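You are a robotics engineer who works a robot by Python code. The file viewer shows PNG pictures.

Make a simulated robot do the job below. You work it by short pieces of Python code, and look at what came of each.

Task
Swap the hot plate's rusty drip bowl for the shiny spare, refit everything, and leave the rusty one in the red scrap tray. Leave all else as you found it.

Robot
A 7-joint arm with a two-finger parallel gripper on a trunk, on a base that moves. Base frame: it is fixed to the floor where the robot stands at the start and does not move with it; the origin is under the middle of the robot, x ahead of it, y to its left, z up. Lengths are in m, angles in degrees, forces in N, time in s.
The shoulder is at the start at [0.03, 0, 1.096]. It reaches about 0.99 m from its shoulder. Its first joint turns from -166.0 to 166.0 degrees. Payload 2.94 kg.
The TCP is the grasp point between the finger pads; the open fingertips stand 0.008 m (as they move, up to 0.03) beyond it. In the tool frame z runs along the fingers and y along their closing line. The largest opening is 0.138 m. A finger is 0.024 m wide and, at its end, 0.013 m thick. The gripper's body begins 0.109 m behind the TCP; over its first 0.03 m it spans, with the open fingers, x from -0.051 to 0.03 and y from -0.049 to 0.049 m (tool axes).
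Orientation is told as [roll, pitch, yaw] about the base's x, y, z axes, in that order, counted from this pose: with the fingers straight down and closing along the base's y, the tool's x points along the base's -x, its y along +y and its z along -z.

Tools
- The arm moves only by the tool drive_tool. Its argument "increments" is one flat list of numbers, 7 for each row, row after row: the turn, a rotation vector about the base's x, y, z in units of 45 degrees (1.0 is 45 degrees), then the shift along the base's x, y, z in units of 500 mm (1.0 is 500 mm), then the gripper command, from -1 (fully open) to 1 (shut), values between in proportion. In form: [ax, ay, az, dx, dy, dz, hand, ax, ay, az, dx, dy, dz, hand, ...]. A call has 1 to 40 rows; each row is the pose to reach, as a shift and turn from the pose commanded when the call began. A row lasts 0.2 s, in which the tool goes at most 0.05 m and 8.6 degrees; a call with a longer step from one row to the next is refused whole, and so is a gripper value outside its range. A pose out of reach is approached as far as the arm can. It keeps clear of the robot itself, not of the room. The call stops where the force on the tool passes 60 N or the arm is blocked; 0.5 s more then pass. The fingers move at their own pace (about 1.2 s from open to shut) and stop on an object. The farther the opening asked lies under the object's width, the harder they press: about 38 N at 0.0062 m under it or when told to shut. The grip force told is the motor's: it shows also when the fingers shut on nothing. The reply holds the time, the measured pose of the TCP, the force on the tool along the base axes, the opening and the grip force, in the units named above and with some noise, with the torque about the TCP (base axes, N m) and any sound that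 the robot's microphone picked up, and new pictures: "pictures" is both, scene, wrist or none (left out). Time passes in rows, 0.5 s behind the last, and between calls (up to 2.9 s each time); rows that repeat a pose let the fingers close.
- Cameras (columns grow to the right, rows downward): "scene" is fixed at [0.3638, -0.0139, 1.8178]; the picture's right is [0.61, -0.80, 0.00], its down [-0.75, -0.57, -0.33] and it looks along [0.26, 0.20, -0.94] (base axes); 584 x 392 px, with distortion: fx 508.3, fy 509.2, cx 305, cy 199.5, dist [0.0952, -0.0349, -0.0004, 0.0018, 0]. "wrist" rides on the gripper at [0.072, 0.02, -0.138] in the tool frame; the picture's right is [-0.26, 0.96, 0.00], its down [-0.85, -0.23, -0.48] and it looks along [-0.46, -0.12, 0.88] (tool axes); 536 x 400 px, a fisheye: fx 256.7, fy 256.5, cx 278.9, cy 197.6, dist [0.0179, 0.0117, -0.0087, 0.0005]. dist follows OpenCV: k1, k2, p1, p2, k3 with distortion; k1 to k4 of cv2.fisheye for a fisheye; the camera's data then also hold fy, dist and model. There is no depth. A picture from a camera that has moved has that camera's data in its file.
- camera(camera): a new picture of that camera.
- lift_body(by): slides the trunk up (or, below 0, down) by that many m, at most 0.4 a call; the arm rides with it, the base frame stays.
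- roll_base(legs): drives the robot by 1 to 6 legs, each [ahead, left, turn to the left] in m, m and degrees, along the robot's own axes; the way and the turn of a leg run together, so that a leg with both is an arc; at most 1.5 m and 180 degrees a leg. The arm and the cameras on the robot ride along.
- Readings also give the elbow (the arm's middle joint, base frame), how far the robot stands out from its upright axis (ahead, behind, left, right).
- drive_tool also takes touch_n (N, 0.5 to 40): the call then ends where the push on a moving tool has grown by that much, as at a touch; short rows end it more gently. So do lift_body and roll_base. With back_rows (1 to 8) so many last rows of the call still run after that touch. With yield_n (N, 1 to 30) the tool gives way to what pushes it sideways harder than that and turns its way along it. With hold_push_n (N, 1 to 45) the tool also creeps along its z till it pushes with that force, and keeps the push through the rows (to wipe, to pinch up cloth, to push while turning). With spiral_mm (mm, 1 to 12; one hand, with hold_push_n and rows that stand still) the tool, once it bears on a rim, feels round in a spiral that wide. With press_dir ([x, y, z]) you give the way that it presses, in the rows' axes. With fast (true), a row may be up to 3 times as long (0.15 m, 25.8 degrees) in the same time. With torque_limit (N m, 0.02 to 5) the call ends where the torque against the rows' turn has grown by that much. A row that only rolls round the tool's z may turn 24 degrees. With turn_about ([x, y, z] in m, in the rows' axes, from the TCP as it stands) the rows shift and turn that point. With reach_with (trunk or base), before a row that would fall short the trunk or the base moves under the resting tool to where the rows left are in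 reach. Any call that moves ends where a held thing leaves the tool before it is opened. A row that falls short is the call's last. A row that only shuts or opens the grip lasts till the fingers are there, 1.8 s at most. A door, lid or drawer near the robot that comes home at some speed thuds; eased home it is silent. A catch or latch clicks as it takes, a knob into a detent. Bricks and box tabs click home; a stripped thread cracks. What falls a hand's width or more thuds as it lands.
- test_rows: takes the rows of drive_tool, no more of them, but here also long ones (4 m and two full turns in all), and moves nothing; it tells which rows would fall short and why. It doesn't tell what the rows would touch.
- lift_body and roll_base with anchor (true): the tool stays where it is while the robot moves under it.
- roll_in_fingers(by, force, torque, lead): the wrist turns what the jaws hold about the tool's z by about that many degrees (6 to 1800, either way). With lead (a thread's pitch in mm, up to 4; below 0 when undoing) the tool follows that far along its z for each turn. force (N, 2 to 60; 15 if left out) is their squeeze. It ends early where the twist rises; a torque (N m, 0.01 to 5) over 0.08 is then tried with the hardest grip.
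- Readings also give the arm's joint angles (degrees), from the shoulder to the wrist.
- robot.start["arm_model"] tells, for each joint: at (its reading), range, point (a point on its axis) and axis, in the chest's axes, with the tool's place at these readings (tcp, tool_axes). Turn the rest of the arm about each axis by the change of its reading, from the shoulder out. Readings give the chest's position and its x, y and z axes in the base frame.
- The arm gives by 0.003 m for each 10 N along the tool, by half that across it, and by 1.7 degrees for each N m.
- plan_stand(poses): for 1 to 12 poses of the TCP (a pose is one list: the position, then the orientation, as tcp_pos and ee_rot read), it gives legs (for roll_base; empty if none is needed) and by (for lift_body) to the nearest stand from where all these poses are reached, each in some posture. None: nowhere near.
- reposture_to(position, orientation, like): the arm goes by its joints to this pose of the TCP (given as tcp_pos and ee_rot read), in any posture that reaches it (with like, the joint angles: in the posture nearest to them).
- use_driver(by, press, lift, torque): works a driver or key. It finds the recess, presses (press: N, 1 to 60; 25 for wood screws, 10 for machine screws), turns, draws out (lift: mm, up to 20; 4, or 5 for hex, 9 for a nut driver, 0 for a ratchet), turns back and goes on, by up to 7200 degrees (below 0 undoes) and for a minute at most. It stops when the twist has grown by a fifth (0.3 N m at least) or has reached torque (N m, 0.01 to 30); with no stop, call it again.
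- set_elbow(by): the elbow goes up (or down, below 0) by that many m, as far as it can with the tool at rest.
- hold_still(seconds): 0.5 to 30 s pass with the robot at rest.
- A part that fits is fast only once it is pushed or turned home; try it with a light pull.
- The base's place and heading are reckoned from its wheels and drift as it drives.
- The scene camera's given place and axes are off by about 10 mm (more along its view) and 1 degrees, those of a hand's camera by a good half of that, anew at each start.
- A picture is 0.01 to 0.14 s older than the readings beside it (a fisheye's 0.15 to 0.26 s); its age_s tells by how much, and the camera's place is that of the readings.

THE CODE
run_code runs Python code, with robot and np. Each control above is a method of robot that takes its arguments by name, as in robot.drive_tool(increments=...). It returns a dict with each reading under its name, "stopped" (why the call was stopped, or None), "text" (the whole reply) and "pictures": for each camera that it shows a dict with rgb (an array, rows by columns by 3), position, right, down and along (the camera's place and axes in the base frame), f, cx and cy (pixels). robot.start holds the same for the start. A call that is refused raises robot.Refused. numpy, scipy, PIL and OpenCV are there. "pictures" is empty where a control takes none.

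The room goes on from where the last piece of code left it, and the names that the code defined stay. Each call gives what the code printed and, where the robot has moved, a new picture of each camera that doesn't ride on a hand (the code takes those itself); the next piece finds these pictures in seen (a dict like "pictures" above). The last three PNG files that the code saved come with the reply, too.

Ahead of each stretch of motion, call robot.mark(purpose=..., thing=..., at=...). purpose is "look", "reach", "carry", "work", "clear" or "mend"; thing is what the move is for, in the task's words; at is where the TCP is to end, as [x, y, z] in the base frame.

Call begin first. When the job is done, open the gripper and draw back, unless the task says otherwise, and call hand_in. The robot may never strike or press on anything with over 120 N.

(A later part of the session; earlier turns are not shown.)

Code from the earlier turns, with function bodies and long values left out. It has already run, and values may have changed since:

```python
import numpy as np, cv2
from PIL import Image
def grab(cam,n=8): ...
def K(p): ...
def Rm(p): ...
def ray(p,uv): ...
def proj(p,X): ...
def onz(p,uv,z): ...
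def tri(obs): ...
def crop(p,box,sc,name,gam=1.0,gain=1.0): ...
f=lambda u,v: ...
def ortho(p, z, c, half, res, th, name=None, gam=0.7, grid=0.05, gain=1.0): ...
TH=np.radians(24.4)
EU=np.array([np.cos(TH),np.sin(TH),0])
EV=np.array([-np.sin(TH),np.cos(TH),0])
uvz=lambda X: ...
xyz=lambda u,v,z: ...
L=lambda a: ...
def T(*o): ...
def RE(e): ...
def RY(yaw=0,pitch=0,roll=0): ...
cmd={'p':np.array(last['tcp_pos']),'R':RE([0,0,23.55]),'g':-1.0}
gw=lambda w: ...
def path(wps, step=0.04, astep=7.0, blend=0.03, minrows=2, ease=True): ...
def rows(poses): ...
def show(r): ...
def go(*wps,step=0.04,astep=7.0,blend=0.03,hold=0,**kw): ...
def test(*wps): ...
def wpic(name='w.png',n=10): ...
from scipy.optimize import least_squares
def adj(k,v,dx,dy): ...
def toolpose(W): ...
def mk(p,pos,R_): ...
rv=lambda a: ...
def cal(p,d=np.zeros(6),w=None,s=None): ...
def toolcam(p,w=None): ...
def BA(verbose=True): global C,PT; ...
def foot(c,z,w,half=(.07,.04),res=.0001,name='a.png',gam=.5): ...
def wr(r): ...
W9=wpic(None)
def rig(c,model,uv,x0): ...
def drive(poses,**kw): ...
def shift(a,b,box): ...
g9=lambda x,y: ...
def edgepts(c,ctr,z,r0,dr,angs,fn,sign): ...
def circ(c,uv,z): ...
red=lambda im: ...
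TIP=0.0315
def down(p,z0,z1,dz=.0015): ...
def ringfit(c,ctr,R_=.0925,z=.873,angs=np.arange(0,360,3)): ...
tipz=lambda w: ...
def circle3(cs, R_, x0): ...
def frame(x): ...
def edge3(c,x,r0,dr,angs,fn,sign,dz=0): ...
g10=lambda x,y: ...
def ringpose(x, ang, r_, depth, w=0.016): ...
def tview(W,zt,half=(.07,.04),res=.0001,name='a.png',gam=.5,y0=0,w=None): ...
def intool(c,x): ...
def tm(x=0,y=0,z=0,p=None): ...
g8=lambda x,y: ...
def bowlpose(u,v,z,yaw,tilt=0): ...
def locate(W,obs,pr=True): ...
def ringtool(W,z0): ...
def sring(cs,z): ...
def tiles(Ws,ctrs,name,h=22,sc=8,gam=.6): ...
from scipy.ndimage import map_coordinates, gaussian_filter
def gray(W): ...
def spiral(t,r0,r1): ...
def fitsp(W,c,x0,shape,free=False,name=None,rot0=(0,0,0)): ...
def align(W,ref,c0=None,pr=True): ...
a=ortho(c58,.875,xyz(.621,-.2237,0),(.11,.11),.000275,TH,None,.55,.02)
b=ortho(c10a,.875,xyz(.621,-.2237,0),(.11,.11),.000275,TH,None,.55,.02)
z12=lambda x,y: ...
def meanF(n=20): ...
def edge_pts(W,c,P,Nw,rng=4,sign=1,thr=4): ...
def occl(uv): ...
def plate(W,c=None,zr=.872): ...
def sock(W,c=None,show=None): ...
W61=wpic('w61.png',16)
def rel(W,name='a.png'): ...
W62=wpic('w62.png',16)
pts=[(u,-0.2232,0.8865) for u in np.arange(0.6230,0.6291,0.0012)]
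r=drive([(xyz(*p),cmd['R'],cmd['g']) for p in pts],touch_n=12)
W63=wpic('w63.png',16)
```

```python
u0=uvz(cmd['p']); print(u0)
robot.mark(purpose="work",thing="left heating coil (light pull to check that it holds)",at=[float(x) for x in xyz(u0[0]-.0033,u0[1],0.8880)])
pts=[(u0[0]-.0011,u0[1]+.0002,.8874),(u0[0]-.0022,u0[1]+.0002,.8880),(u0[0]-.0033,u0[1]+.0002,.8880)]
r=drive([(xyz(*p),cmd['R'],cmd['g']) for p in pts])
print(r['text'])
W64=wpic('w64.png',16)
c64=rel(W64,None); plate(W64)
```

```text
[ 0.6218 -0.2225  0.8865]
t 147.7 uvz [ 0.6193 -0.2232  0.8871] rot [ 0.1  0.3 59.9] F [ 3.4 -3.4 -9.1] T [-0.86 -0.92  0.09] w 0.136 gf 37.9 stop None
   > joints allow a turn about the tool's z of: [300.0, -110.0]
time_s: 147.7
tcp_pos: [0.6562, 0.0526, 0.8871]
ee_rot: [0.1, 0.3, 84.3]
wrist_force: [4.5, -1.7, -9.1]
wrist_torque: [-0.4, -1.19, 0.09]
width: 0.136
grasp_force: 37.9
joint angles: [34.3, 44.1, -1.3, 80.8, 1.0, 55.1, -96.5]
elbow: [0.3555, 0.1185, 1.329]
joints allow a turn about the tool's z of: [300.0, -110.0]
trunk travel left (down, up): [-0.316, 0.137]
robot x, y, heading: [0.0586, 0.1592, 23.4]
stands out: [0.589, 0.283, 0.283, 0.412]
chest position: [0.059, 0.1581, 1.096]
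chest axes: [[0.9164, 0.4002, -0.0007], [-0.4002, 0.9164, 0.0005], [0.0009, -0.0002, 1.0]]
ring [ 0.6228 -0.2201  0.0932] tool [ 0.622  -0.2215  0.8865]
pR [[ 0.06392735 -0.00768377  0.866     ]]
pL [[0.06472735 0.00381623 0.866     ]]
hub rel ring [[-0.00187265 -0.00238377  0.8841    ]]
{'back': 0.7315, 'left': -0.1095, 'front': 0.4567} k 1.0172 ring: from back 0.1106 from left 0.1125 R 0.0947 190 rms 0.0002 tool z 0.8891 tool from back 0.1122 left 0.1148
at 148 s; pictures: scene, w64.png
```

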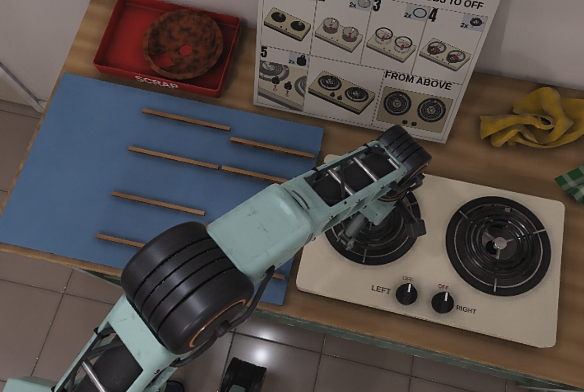

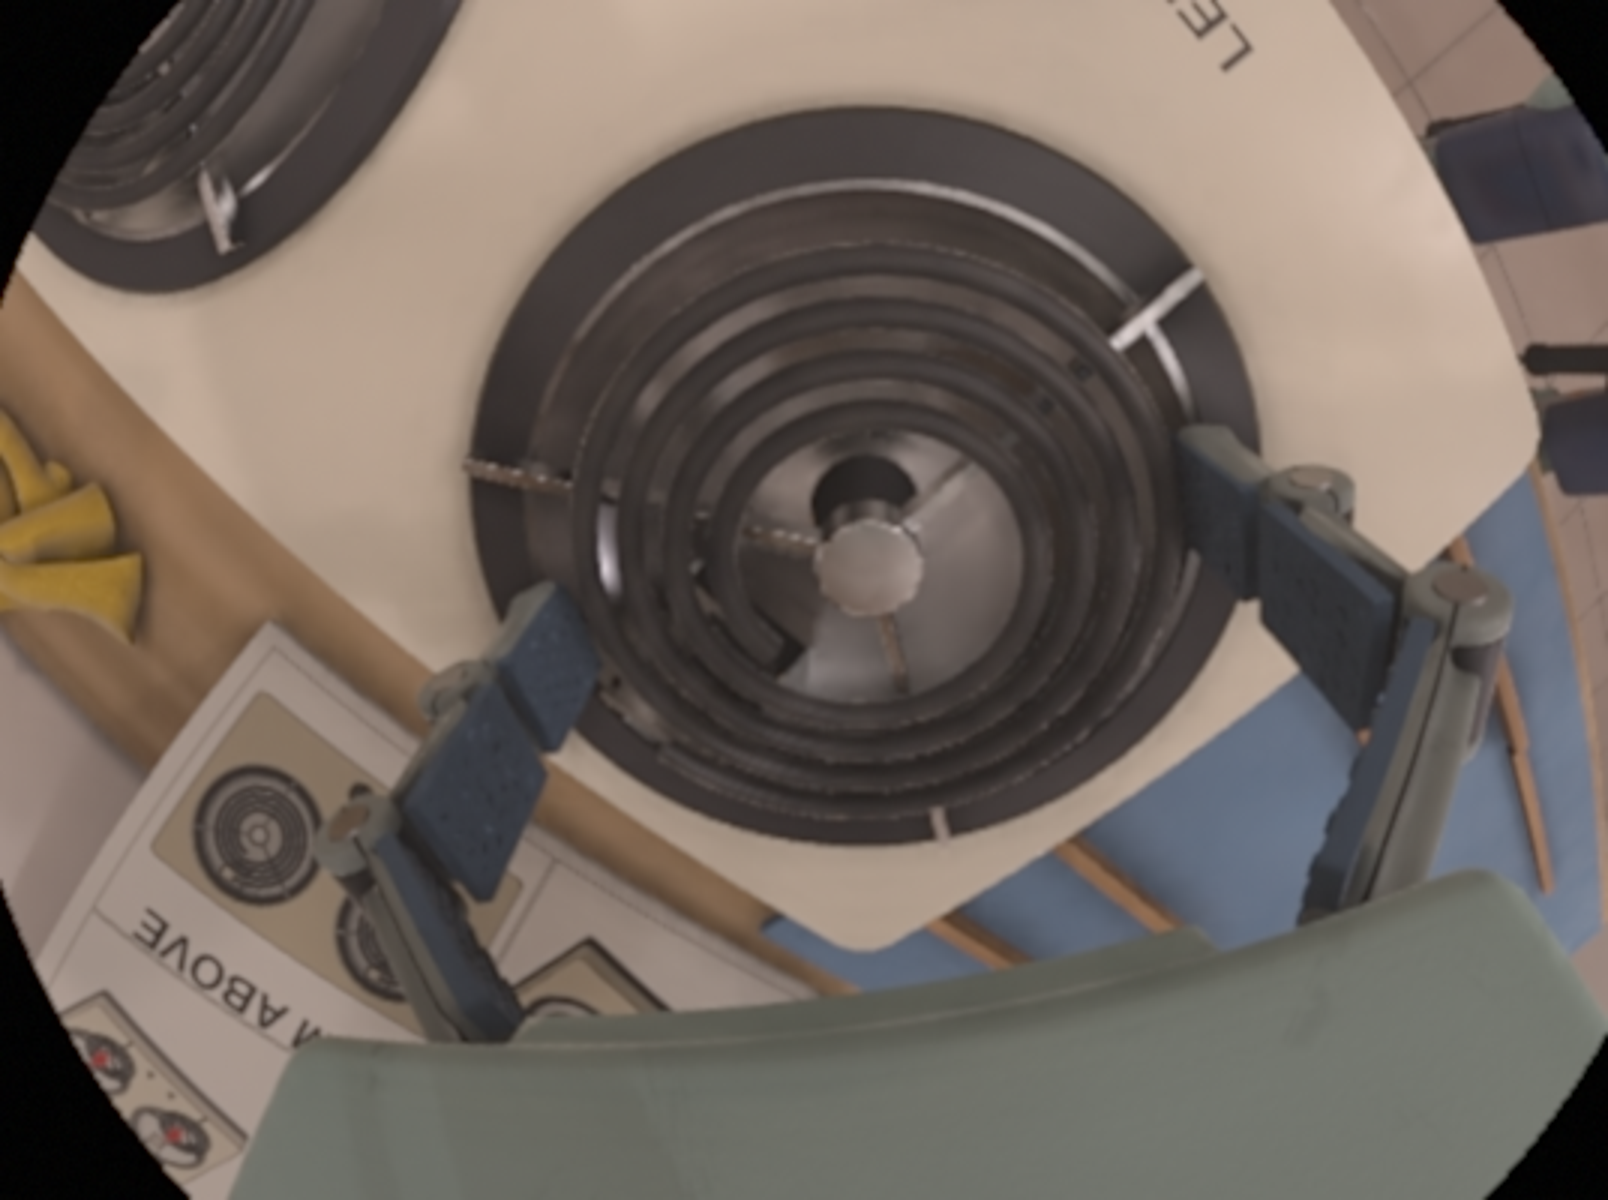

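```python
P_END=xyz(0.43,-0.08,1.06)
robot.mark(purpose="clear",thing="left heating coil",at=[float(x) for x in P_END])
pn=xyz(0.6199,-0.2228,0.8871)
r=drive([(pn,cmd['R'],cmd['g']),(pn,cmd['R'],-1.0)])
print(r['text'][:330])
if r['width']>0.137 and np.linalg.norm(r['wrist_force'])<4 and 'heard' not in r['text']:
    r=go((xyz(0.6199,-0.2228,0.915),None,-1.0),step=0.008)
    print(r['text'][:330])
W65=wpic('w65.png',16)
```

```text
t 148.2 uvz [ 0.6201 -0.2225  0.8864] rot [ 0.1  0.1 60. ] F [ 0.6 -0.7 -0.4] T [-0.01  0.02  0.02] w 0.1382 gf 0.0 stop None
   > joints allow a turn about the tool's z of: [300.0, -110.0]
time_s: 148.2
tcp_pos: [0.6566, 0.0535, 0.8864]
ee_rot: [0.1, 0.1, 84.4]
wrist_force: [0.8, -0.4, -0.4]
wrist_torque: [-0.02, 0.01, 0.02]
width: 0.1382
grasp_force: 0.0
joint angles: [34.3, 44.3, -1.3, 80.5, 0.9, 55.3, -96.5]
elbow: [0.3576, 0.1207, 1.3262]
joints allow a turn about the tool's z of: [300.0, -110.0]
trunk travel 
t 149.8 uvz [ 0.6196 -0.2246  0.915 ] rot [ 0.  0. 60.] F [ 0.1 -0.3 -0.3] T [-0.01 -0.02 -0.02] w 0.1382 gf 0.2 stop None
   > joints allow a turn about the tool's z of: [300.0, -110.0]
time_s: 149.8
tcp_pos: [0.6571, 0.0514, 0.915]
ee_rot: [0.0, 0.0, 84.4]
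wrist_force: [0.2, -0.2, -0.3]
wrist_torque: [0.0, -0.02, -0.02]
width: 0.1382
grasp_force: 0.2
joint angles: [34.5, 42.2, -1.2, 79.3, 0.8, 58.6, -96.6]
elbow: [0.3494, 0.1233, 1.3379]
joints allow a turn about the tool's z of: [300.0, -110.0]
trunk travel l
at 150 s; pictures: scene, w65.png
```

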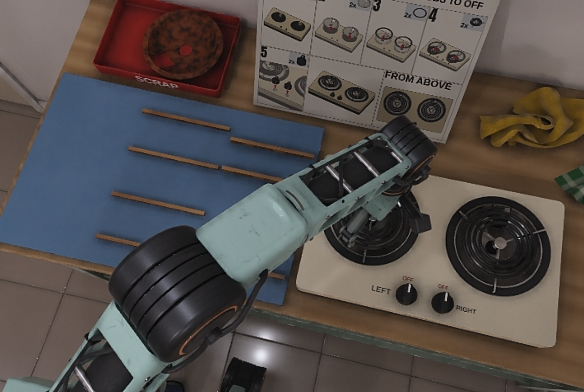

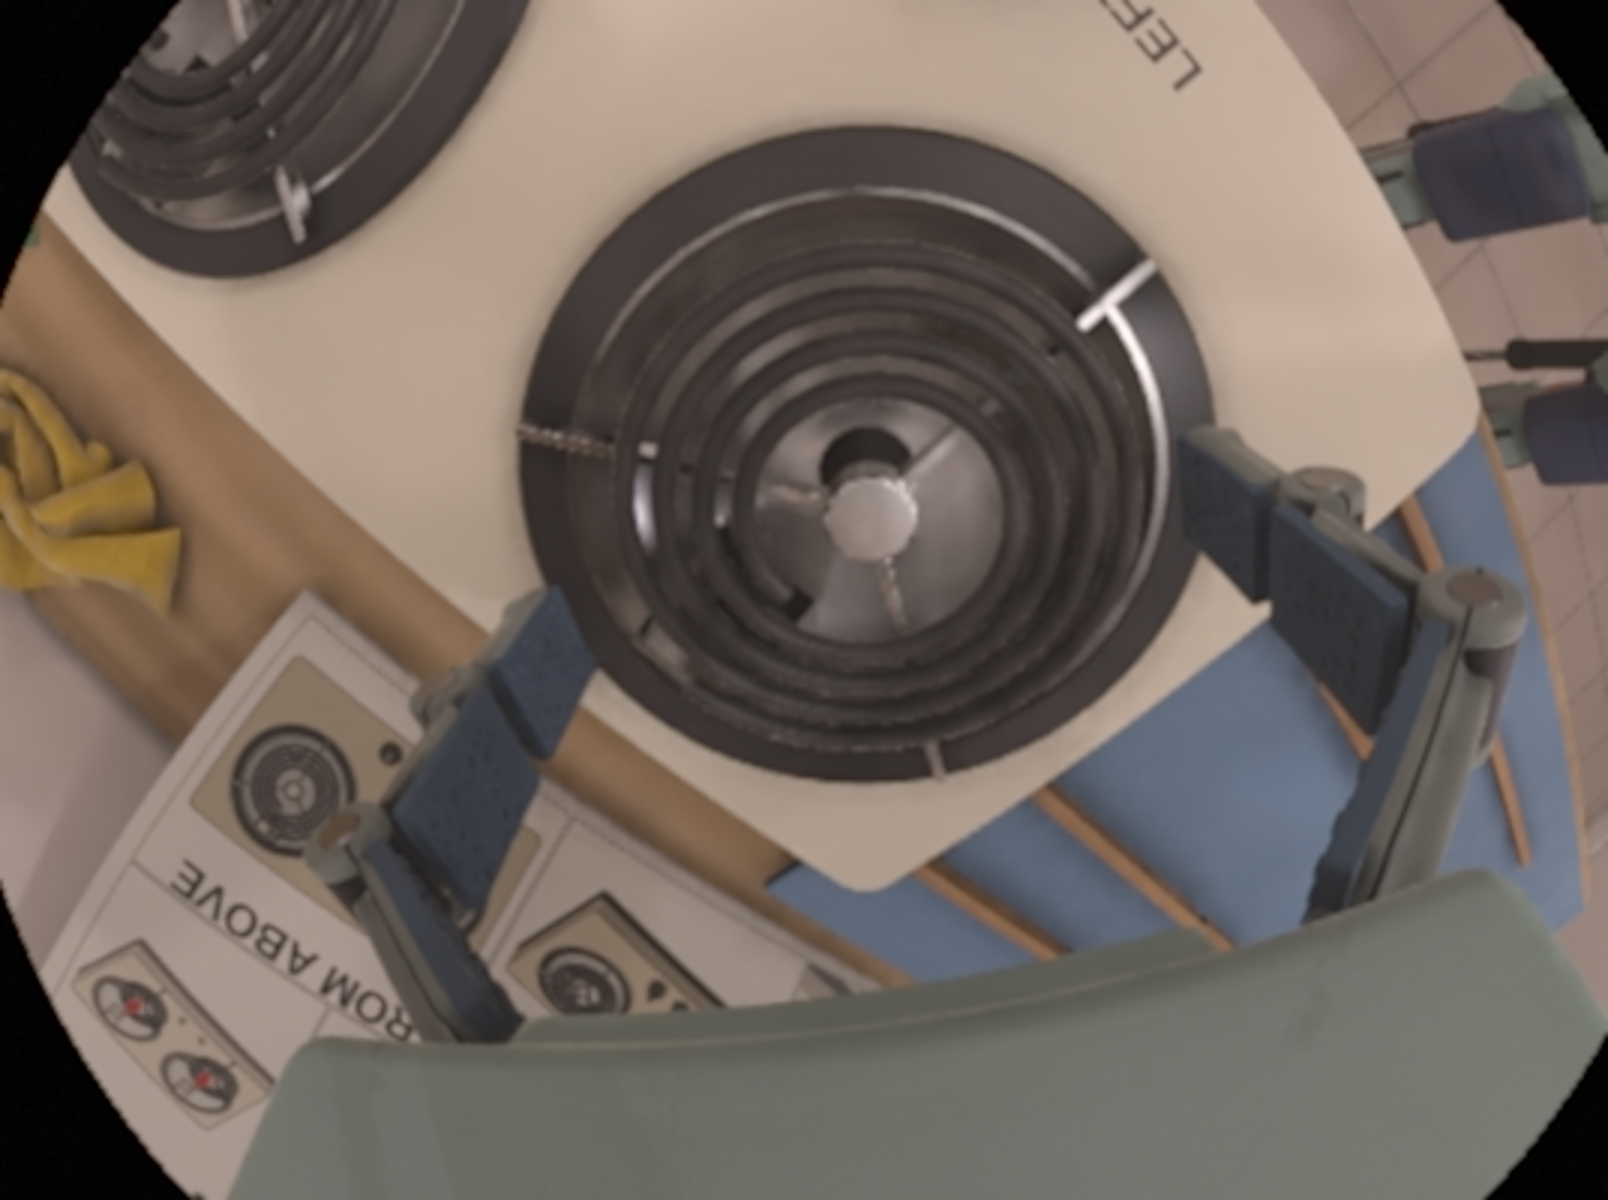

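```python
def ringtilt(W):
    c=cal(W)
    t=np.linspace(0,2*np.pi,360,endpoint=False); N=np.cos(t)[:,None]*EU+np.sin(t)[:,None]*EV
    q,ok=edge_pts(W,c,xyz(.621,-.2237,.872)+.0925*N,N,7,thr=12); ok&=~occl(q)
    X=np.array([[p@EU,p@EV] for p in onz(c,q[ok],.872)]); 
    def res(x):
        D=X-x[:2]; a=np.arctan2(D[:,1],D[:,0]); return np.linalg.norm(D,axis=1)-x[2]-x[3]*np.cos(2*a)-x[4]*np.sin(2*a)
    s=least_squares(res,[.621,-.2237,.092,0,0],loss='soft_l1',f_scale=.0002); print((s.x*1000).round(2),ok.sum())
for nm in ('9','10','59','63','64'): print(nm,end=' '); ringtilt(globals()['W'+nm])
ims=[]
for W,px in ((W65,(872,518)),(W9,(871,573))):
    c=cal(W); h=onz(c,f(*px),.8843)[0]; print(uvz(h))
    ims.append(ortho(c,.872,h,(.125,.125),.00032,TH,None,.55,.02))
Image.fromarray(np.hstack(ims)).save('a.png')
test((xyz(0.60,-0.215,0.98),None,-1.0),(P_END,None,-1.0))
```

```text
9 [ 6.2105e+02 -2.2417e+02  9.2490e+01  7.0000e-02  2.5000e-01] 280
10 [ 6.2143e+02 -2.2371e+02  9.3310e+01  6.0000e-02  2.2000e-01] 281
59 [ 6.2239e+02 -2.1906e+02  9.3700e+01  1.4000e-01  4.2000e-01] 271
63 [ 6.2304e+02 -2.2030e+02  9.2940e+01  4.0000e-02  2.6000e-01] 282
64 [ 6.2277e+02 -2.2020e+02  9.3060e+01  1.1000e-01  2.7000e-01] 282
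[ 0.6201 -0.2227  0.8843]
[ 0.621  -0.2238  0.8843]
every row is in reach
at 150 s; pictures: scene, a.png
```

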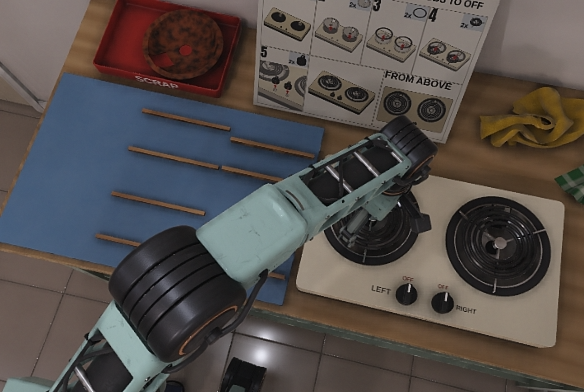

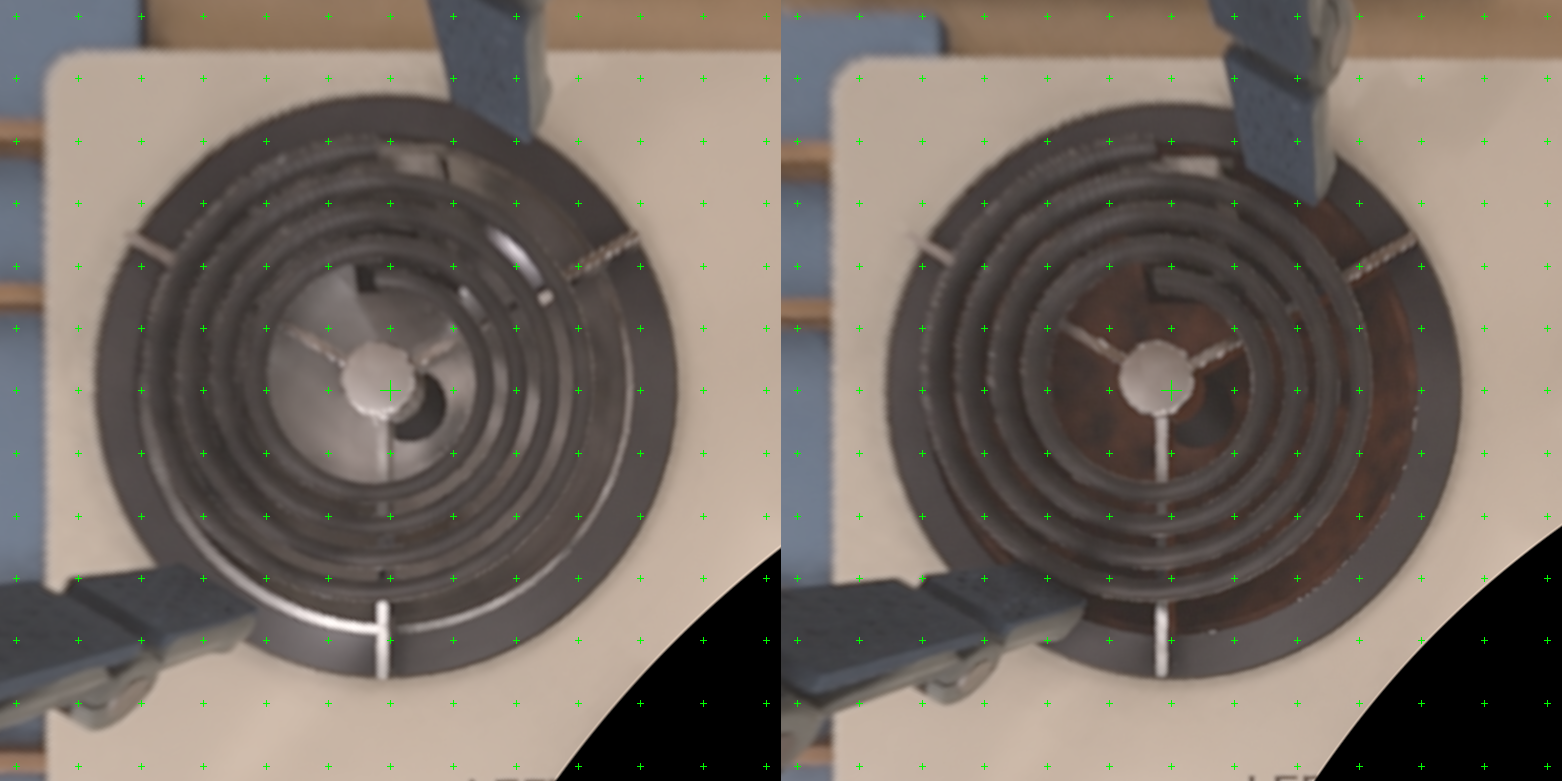

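```python
r=go((xyz(0.605,-0.215,0.975),None,-1.0),(P_END,None,-1.0),step=0.04,blend=0.04)
SE=grab('scene',16)
cs=cal(SE)
print(sring(cs,.8735)); print(sring(C['S0'],.8735))
crop(SE,(0,0,584,392),3,'se.png',.7)
crop(C['S0'],(0,0,584,392),3,'s0.png',.7)
a=ortho(cs,.872,xyz(.59,-.34,0),(.25,.16),.0004,TH,None,.55,0)
b=ortho(C['S0'],.872,xyz(.59,-.34,0),(.25,.16),.0004,TH,None,.55,0)
Image.fromarray(np.vstack([a,b])).save('a.png')
```

```text
t 152.3 uvz [ 0.4314 -0.0795  1.0598] rot [ 0.   0.2 60. ] F [-0.   0.2 -0.6] T [0.03 0.01 0.01] w 0.1382 gf 0.1 stop None
   > joints allow a turn about the tool's z of: [260.0, -70.0]
Traceback (most recent call last):
  File "code93", line 4, in <module>
    print(sring(cs,.8735)); print(sring(C['S0'],.8735))
          ~~~~~^^^^^^^^^^
  File "code63", line 3, in sring
    def sring(cs,z): return circ(cs,edgepts(cs,HUB,z,.094,.008,A,gray,1),z)
                                    ~~~~~~~^^^^^^^^^^^^^^^^^^^^^^^^^^^^^
  File "code31", line 8, in edgepts
    im=fn(c['rgb']); out=[]
  File "code73", line 2, in gray
    def gray(W): return gaussian_filter(np.log(W['rgb'].astype(float).mean(2)+8),.6)
                                               ~^^^^^^^
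IndexError: only integers, slices (`:`), ellipsis (`...`), numpy.newaxis (`None`) and integer or boolean arrays are valid indices
at 152 s; pictures: scene
```

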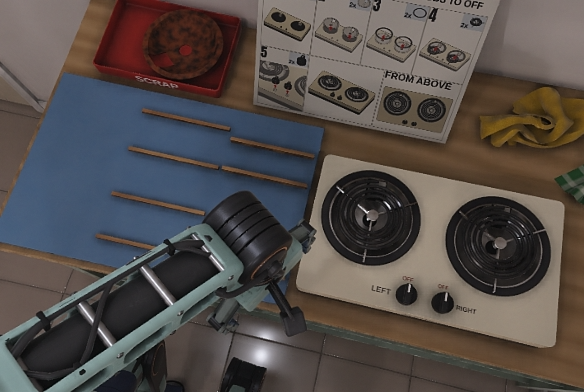

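```python
gray=lambda im: gaussian_filter(im.astype(float).mean(2),.5).astype(np.float32)
try:
    print(sring(cs,.8735)); print(sring(C['S0'],.8735))
except Exception as e: print(e)
crop(SE,(0,0,584,392),3,'se.png',.7)
crop(C['S0'],(0,0,584,392),3,'s0.png',.7)
a=ortho(cs,.872,xyz(.59,-.34,0),(.25,.16),.0004,TH,None,.55,0)
b=ortho(C['S0'],.872,xyz(.59,-.34,0),(.25,.16),.0004,TH,None,.55,0)
Image.fromarray(np.vstack([a,b])).save('a.png')
```

```text
(array([ 0.6199, -0.2205,  0.8735]), np.float64(0.0938), 0.00024, 120)
(array([ 0.6197, -0.2231,  0.8735]), np.float64(0.0937), 0.00019, 120)
at 152 s; pictures: se.png, s0.png, a.png
```

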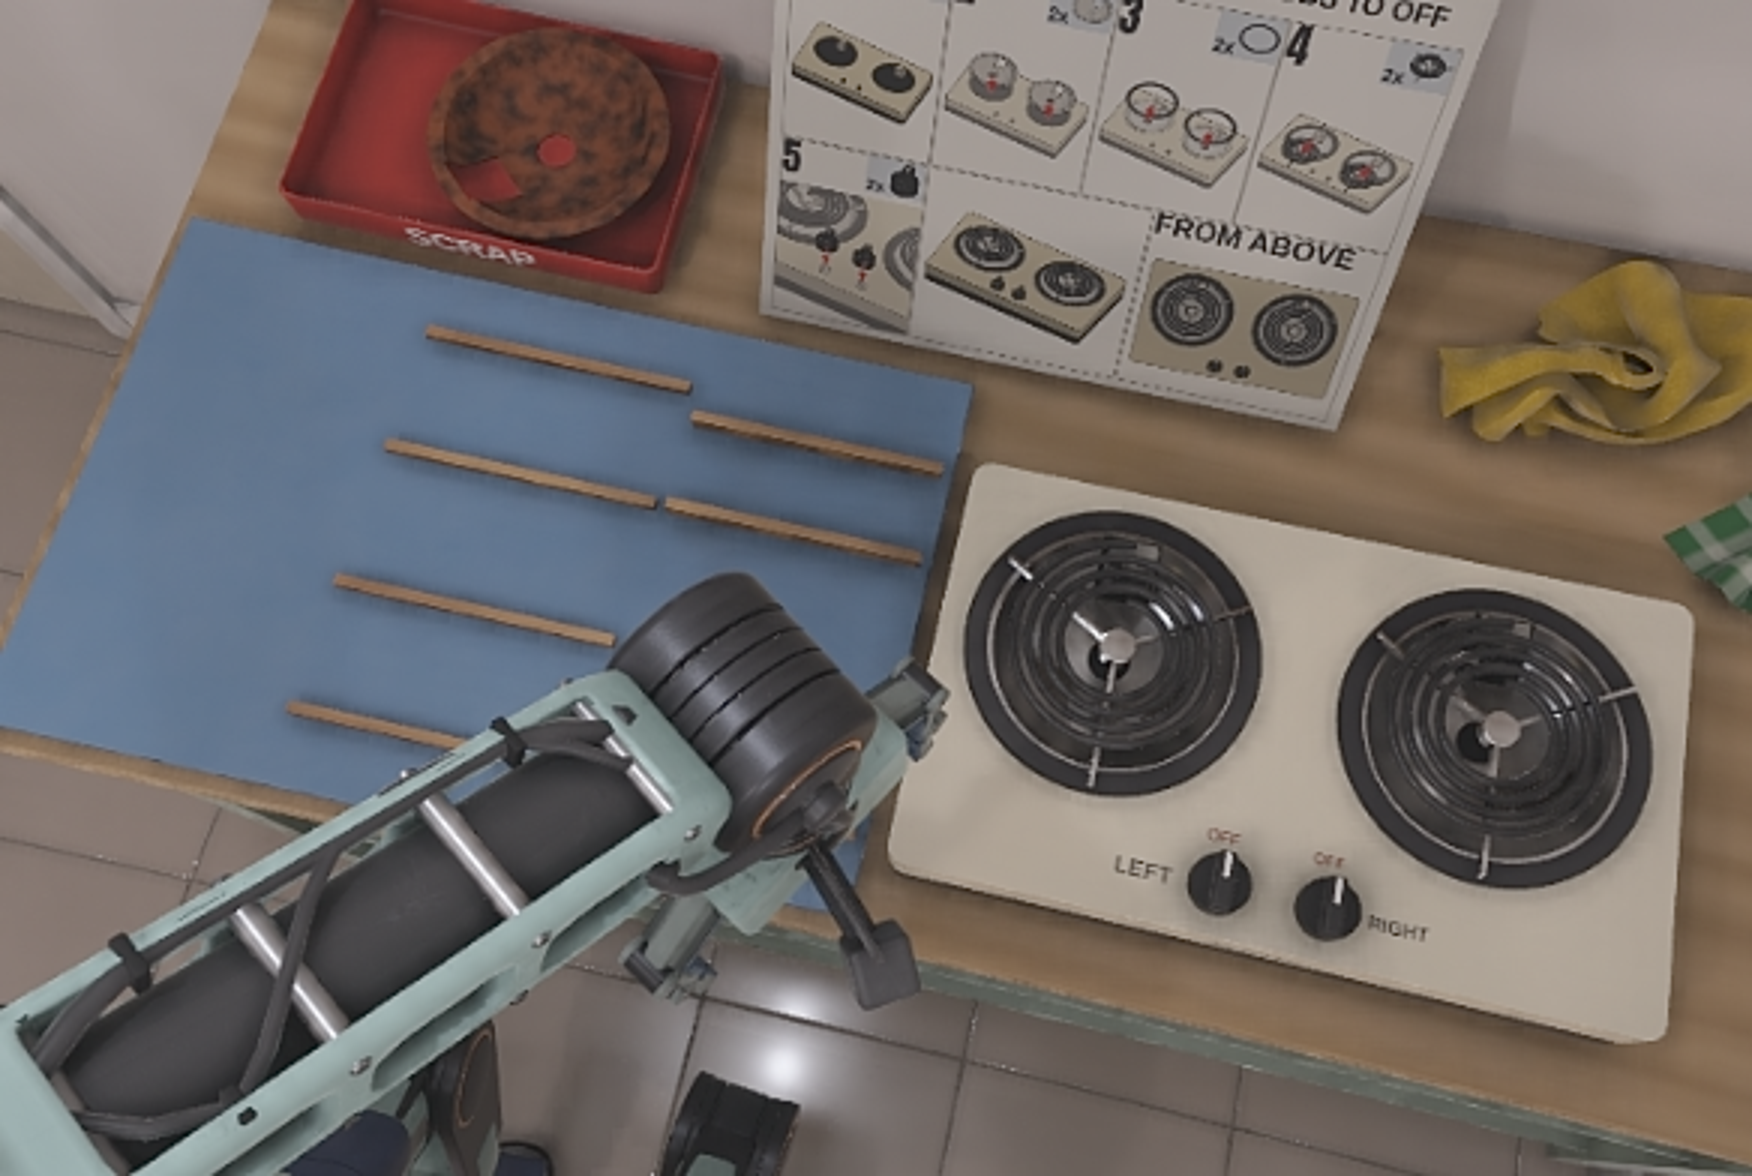

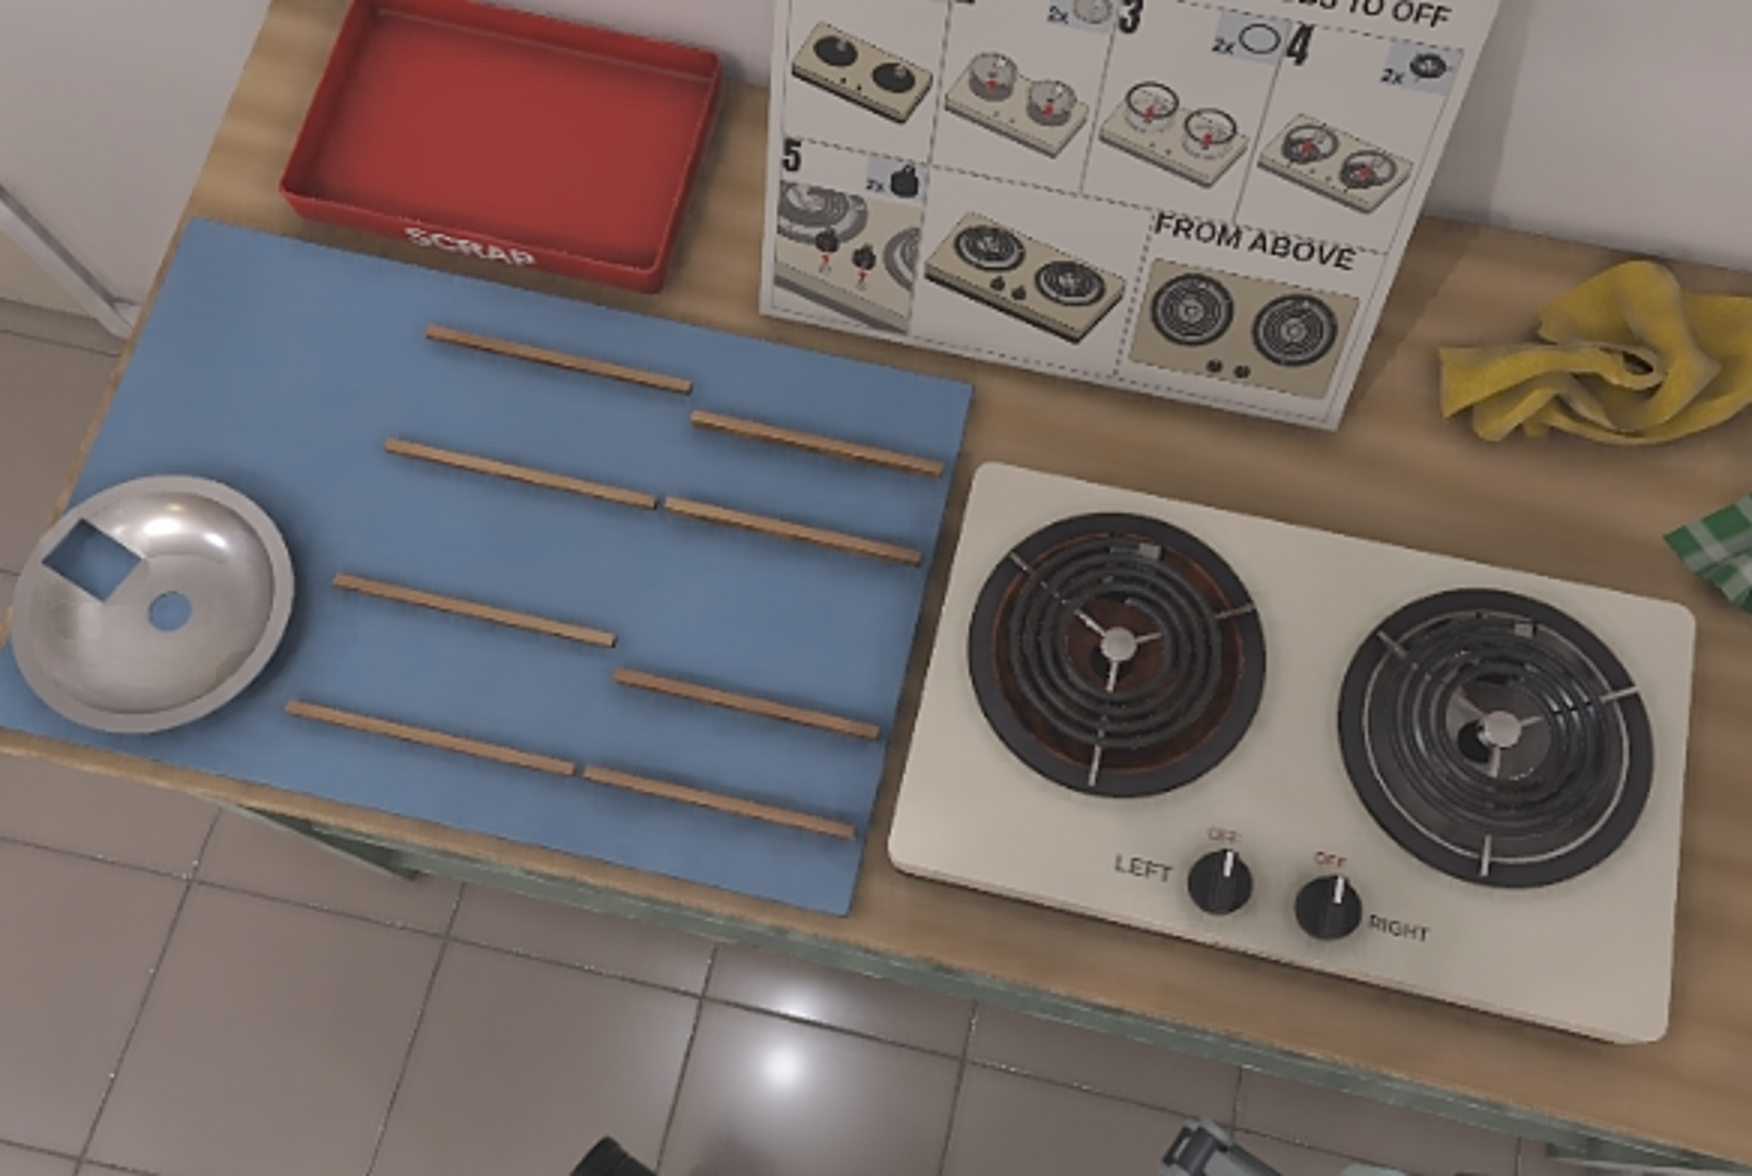

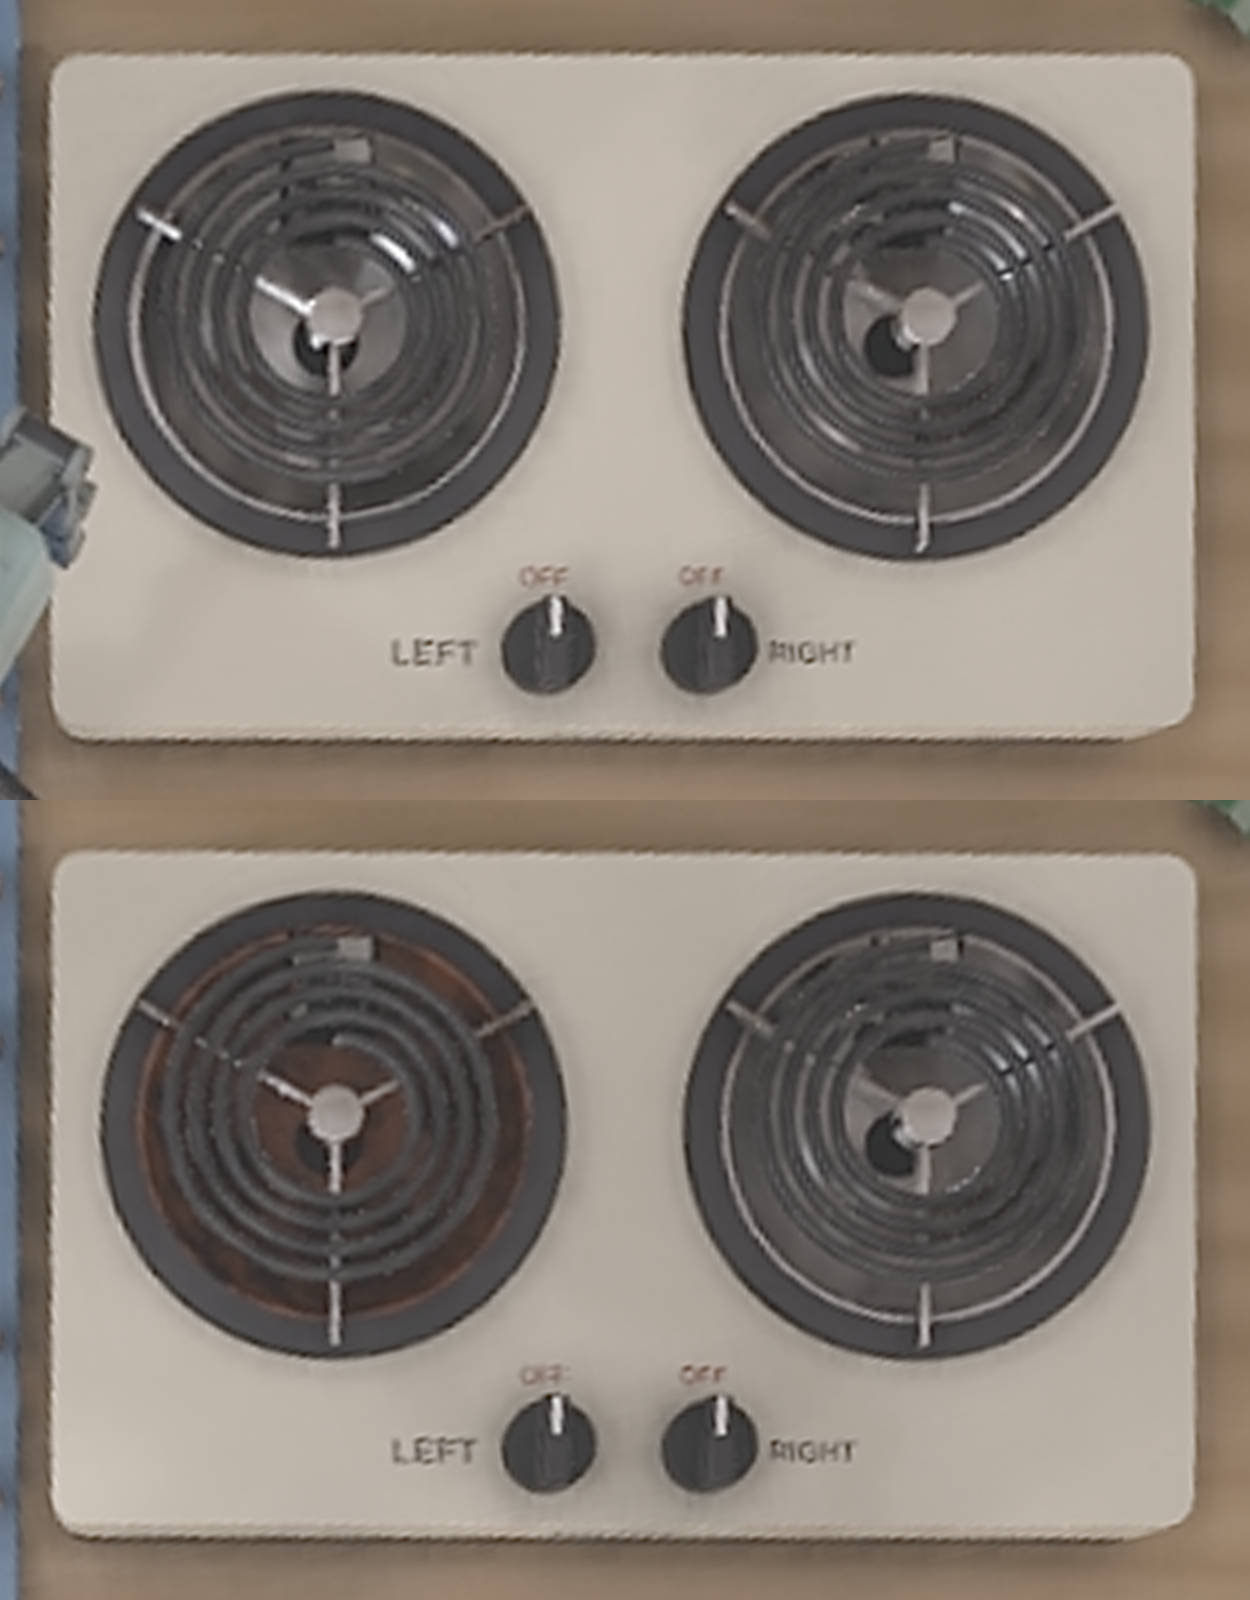

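```python
for n in range(20,54):
    W=globals().get('W%d'%n)
    if W is not None:
        print(n, uvz(np.array(W['r']['tcp_pos'])), W['r']['ee_rot'], W['r']['width'], W['r']['wrist_force'])
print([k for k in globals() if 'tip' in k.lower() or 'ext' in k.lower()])
ang=np.radians(84); PR=np.array([.621+.0915*np.cos(ang),-.2237+.0915*np.sin(ang)]); print(PR)
test((xyz(PR[0]-.01,PR[1],0.98),RY(84),gw(.014)),(xyz(PR[0],PR[1],0.90),None,gw(.014)))
```

```text
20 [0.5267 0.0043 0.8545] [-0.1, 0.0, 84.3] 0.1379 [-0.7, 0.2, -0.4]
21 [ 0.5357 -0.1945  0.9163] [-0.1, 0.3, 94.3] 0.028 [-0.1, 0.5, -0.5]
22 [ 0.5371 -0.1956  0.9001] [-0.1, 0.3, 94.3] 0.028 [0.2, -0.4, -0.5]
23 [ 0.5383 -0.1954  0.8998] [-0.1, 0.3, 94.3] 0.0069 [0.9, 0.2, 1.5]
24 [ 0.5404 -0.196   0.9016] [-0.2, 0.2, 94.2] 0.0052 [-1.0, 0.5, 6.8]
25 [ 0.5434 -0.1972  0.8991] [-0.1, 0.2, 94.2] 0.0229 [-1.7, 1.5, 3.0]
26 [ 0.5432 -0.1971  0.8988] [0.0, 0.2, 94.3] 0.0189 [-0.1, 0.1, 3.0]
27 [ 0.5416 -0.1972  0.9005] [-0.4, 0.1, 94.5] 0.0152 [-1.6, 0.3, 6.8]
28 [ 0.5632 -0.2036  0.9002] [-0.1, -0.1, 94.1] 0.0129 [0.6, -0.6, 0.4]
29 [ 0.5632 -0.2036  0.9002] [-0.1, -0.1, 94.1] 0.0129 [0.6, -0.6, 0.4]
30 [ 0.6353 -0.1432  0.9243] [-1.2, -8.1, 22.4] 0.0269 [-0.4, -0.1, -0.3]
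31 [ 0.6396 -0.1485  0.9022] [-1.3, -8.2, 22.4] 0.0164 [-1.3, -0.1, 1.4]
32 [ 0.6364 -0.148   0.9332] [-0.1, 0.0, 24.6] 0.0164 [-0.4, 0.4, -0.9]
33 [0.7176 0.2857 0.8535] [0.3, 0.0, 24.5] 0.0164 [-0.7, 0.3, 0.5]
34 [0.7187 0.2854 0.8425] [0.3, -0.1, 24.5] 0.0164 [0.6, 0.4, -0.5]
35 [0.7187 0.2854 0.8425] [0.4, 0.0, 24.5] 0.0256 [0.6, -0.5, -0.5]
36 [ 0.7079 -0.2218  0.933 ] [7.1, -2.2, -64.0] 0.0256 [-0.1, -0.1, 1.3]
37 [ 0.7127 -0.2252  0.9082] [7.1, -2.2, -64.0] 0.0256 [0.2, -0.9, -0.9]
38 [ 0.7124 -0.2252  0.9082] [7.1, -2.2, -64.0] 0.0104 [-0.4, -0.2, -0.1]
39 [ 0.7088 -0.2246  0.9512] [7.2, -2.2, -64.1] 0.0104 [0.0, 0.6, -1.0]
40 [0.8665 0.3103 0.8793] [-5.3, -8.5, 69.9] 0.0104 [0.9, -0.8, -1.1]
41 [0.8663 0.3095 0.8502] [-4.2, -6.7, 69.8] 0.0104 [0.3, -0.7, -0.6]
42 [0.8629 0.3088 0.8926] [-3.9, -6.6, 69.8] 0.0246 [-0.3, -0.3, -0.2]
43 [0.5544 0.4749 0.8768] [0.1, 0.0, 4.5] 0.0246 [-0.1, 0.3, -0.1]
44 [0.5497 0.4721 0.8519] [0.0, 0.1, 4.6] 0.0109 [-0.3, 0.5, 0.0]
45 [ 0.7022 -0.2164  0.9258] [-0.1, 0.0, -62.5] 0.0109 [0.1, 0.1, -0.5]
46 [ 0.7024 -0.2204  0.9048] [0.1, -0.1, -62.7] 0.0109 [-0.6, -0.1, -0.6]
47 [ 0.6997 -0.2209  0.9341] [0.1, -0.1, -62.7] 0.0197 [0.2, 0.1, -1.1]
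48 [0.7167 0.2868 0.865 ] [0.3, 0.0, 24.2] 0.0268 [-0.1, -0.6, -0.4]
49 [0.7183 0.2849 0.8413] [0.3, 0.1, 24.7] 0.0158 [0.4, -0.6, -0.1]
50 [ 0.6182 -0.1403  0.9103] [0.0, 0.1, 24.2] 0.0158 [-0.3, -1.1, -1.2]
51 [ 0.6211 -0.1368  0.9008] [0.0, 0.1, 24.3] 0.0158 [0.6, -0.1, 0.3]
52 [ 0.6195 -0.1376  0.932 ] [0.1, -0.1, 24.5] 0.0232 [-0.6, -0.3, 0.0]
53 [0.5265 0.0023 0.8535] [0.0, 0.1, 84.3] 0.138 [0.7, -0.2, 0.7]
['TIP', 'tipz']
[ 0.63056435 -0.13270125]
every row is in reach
at 152 s; pictures: scene
```

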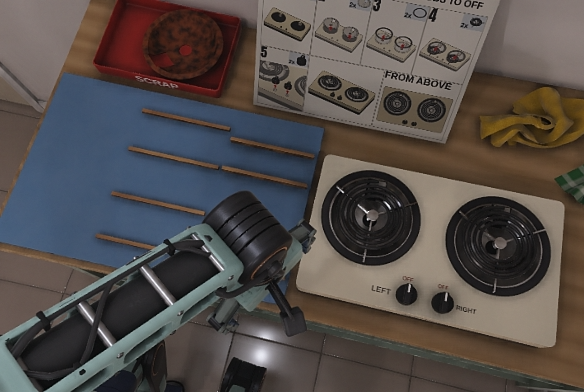

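```python
print(TIP, tipz(.014) if callable(tipz) else tipz)
robot.mark(purpose="mend",thing="left trim ring (centre it after the coil nudged it)",at=[float(x) for x in xyz(PR[0]-.0012,PR[1]-.0025,0.903)])
r=go((xyz(PR[0]-.004,PR[1]+.001,0.965),RY(84),gw(.014)),(xyz(PR[0],PR[1],0.913),None,gw(.014)),step=0.035,blend=0.035)
if not r['stopped'] and abs(r['width']-.014)<.004:
    r=drive(down(cmd['p'],0.911,0.900,.0012),touch_n=2.5)
print(r['text'])
W66=wpic('w66.png',16)
```

```text
0.0315 0.0287633053056902
t 154.8 uvz [ 0.6314 -0.1354  0.9122] rot [ 0.   0.1 83.9] F [ 0.  -0.4 -0.2] T [-0.01  0.02 -0.02] w 0.0142 gf 0.0 stop None
   > joints allow a turn about the tool's z of: [320.0, -100.0]
t 157.3 uvz [ 0.6307 -0.134   0.9038] rot [-0.1  0.2 83.9] F [ 0.3 -0.9  0.9] T [0. 0. 0.] w 0.0141 gf 0.2 stop stopped in row 10: the force on the tool changed by as much as was asked; the commanded pose now lies on the row's line, as far along as the tool got
   > joints allow a turn about the tool's z of: [320.0, -100.0]
   > stopped in row 10: the force on the tool changed by as much as was asked; the commanded pose now lies on the row's line, as far along as the tool got
time_s: 157.3
tcp_pos: [0.6297, 0.1385, 0.9038]
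ee_rot: [-0.1, 0.2, 108.3]
wrist_force: [0.7, -0.7, 0.9]
wrist_torque: [0.0, 0.0, 0.0]
width: 0.0141
grasp_force: 0.2
joint angles: [29.6, 37.5, 3.9, 90.2, -3.1, 52.3, -109.4]
elbow: [0.3318, 0.1436, 1.3608]
joints allow a turn about the tool's z of: [320.0, -100.0]
trunk travel left (down, up): [-0.316, 0.137]
robot x, y, heading: [0.0586, 0.1592, 23.4]
stands out: [0.566, 0.283, 0.283, 0.342]
chest position: [0.0581, 0.1593, 1.096]
chest axes: [[0.9165, 0.4001, 0.0], [-0.4001, 0.9165, 0.0], [0.0, 0.0, 1.0]]
stopped in row 10: the force on the tool changed by as much as was asked; the commanded pose now lies on the row's line, as far along as the tool got
at 157 s; pictures: scene, w66.png
```

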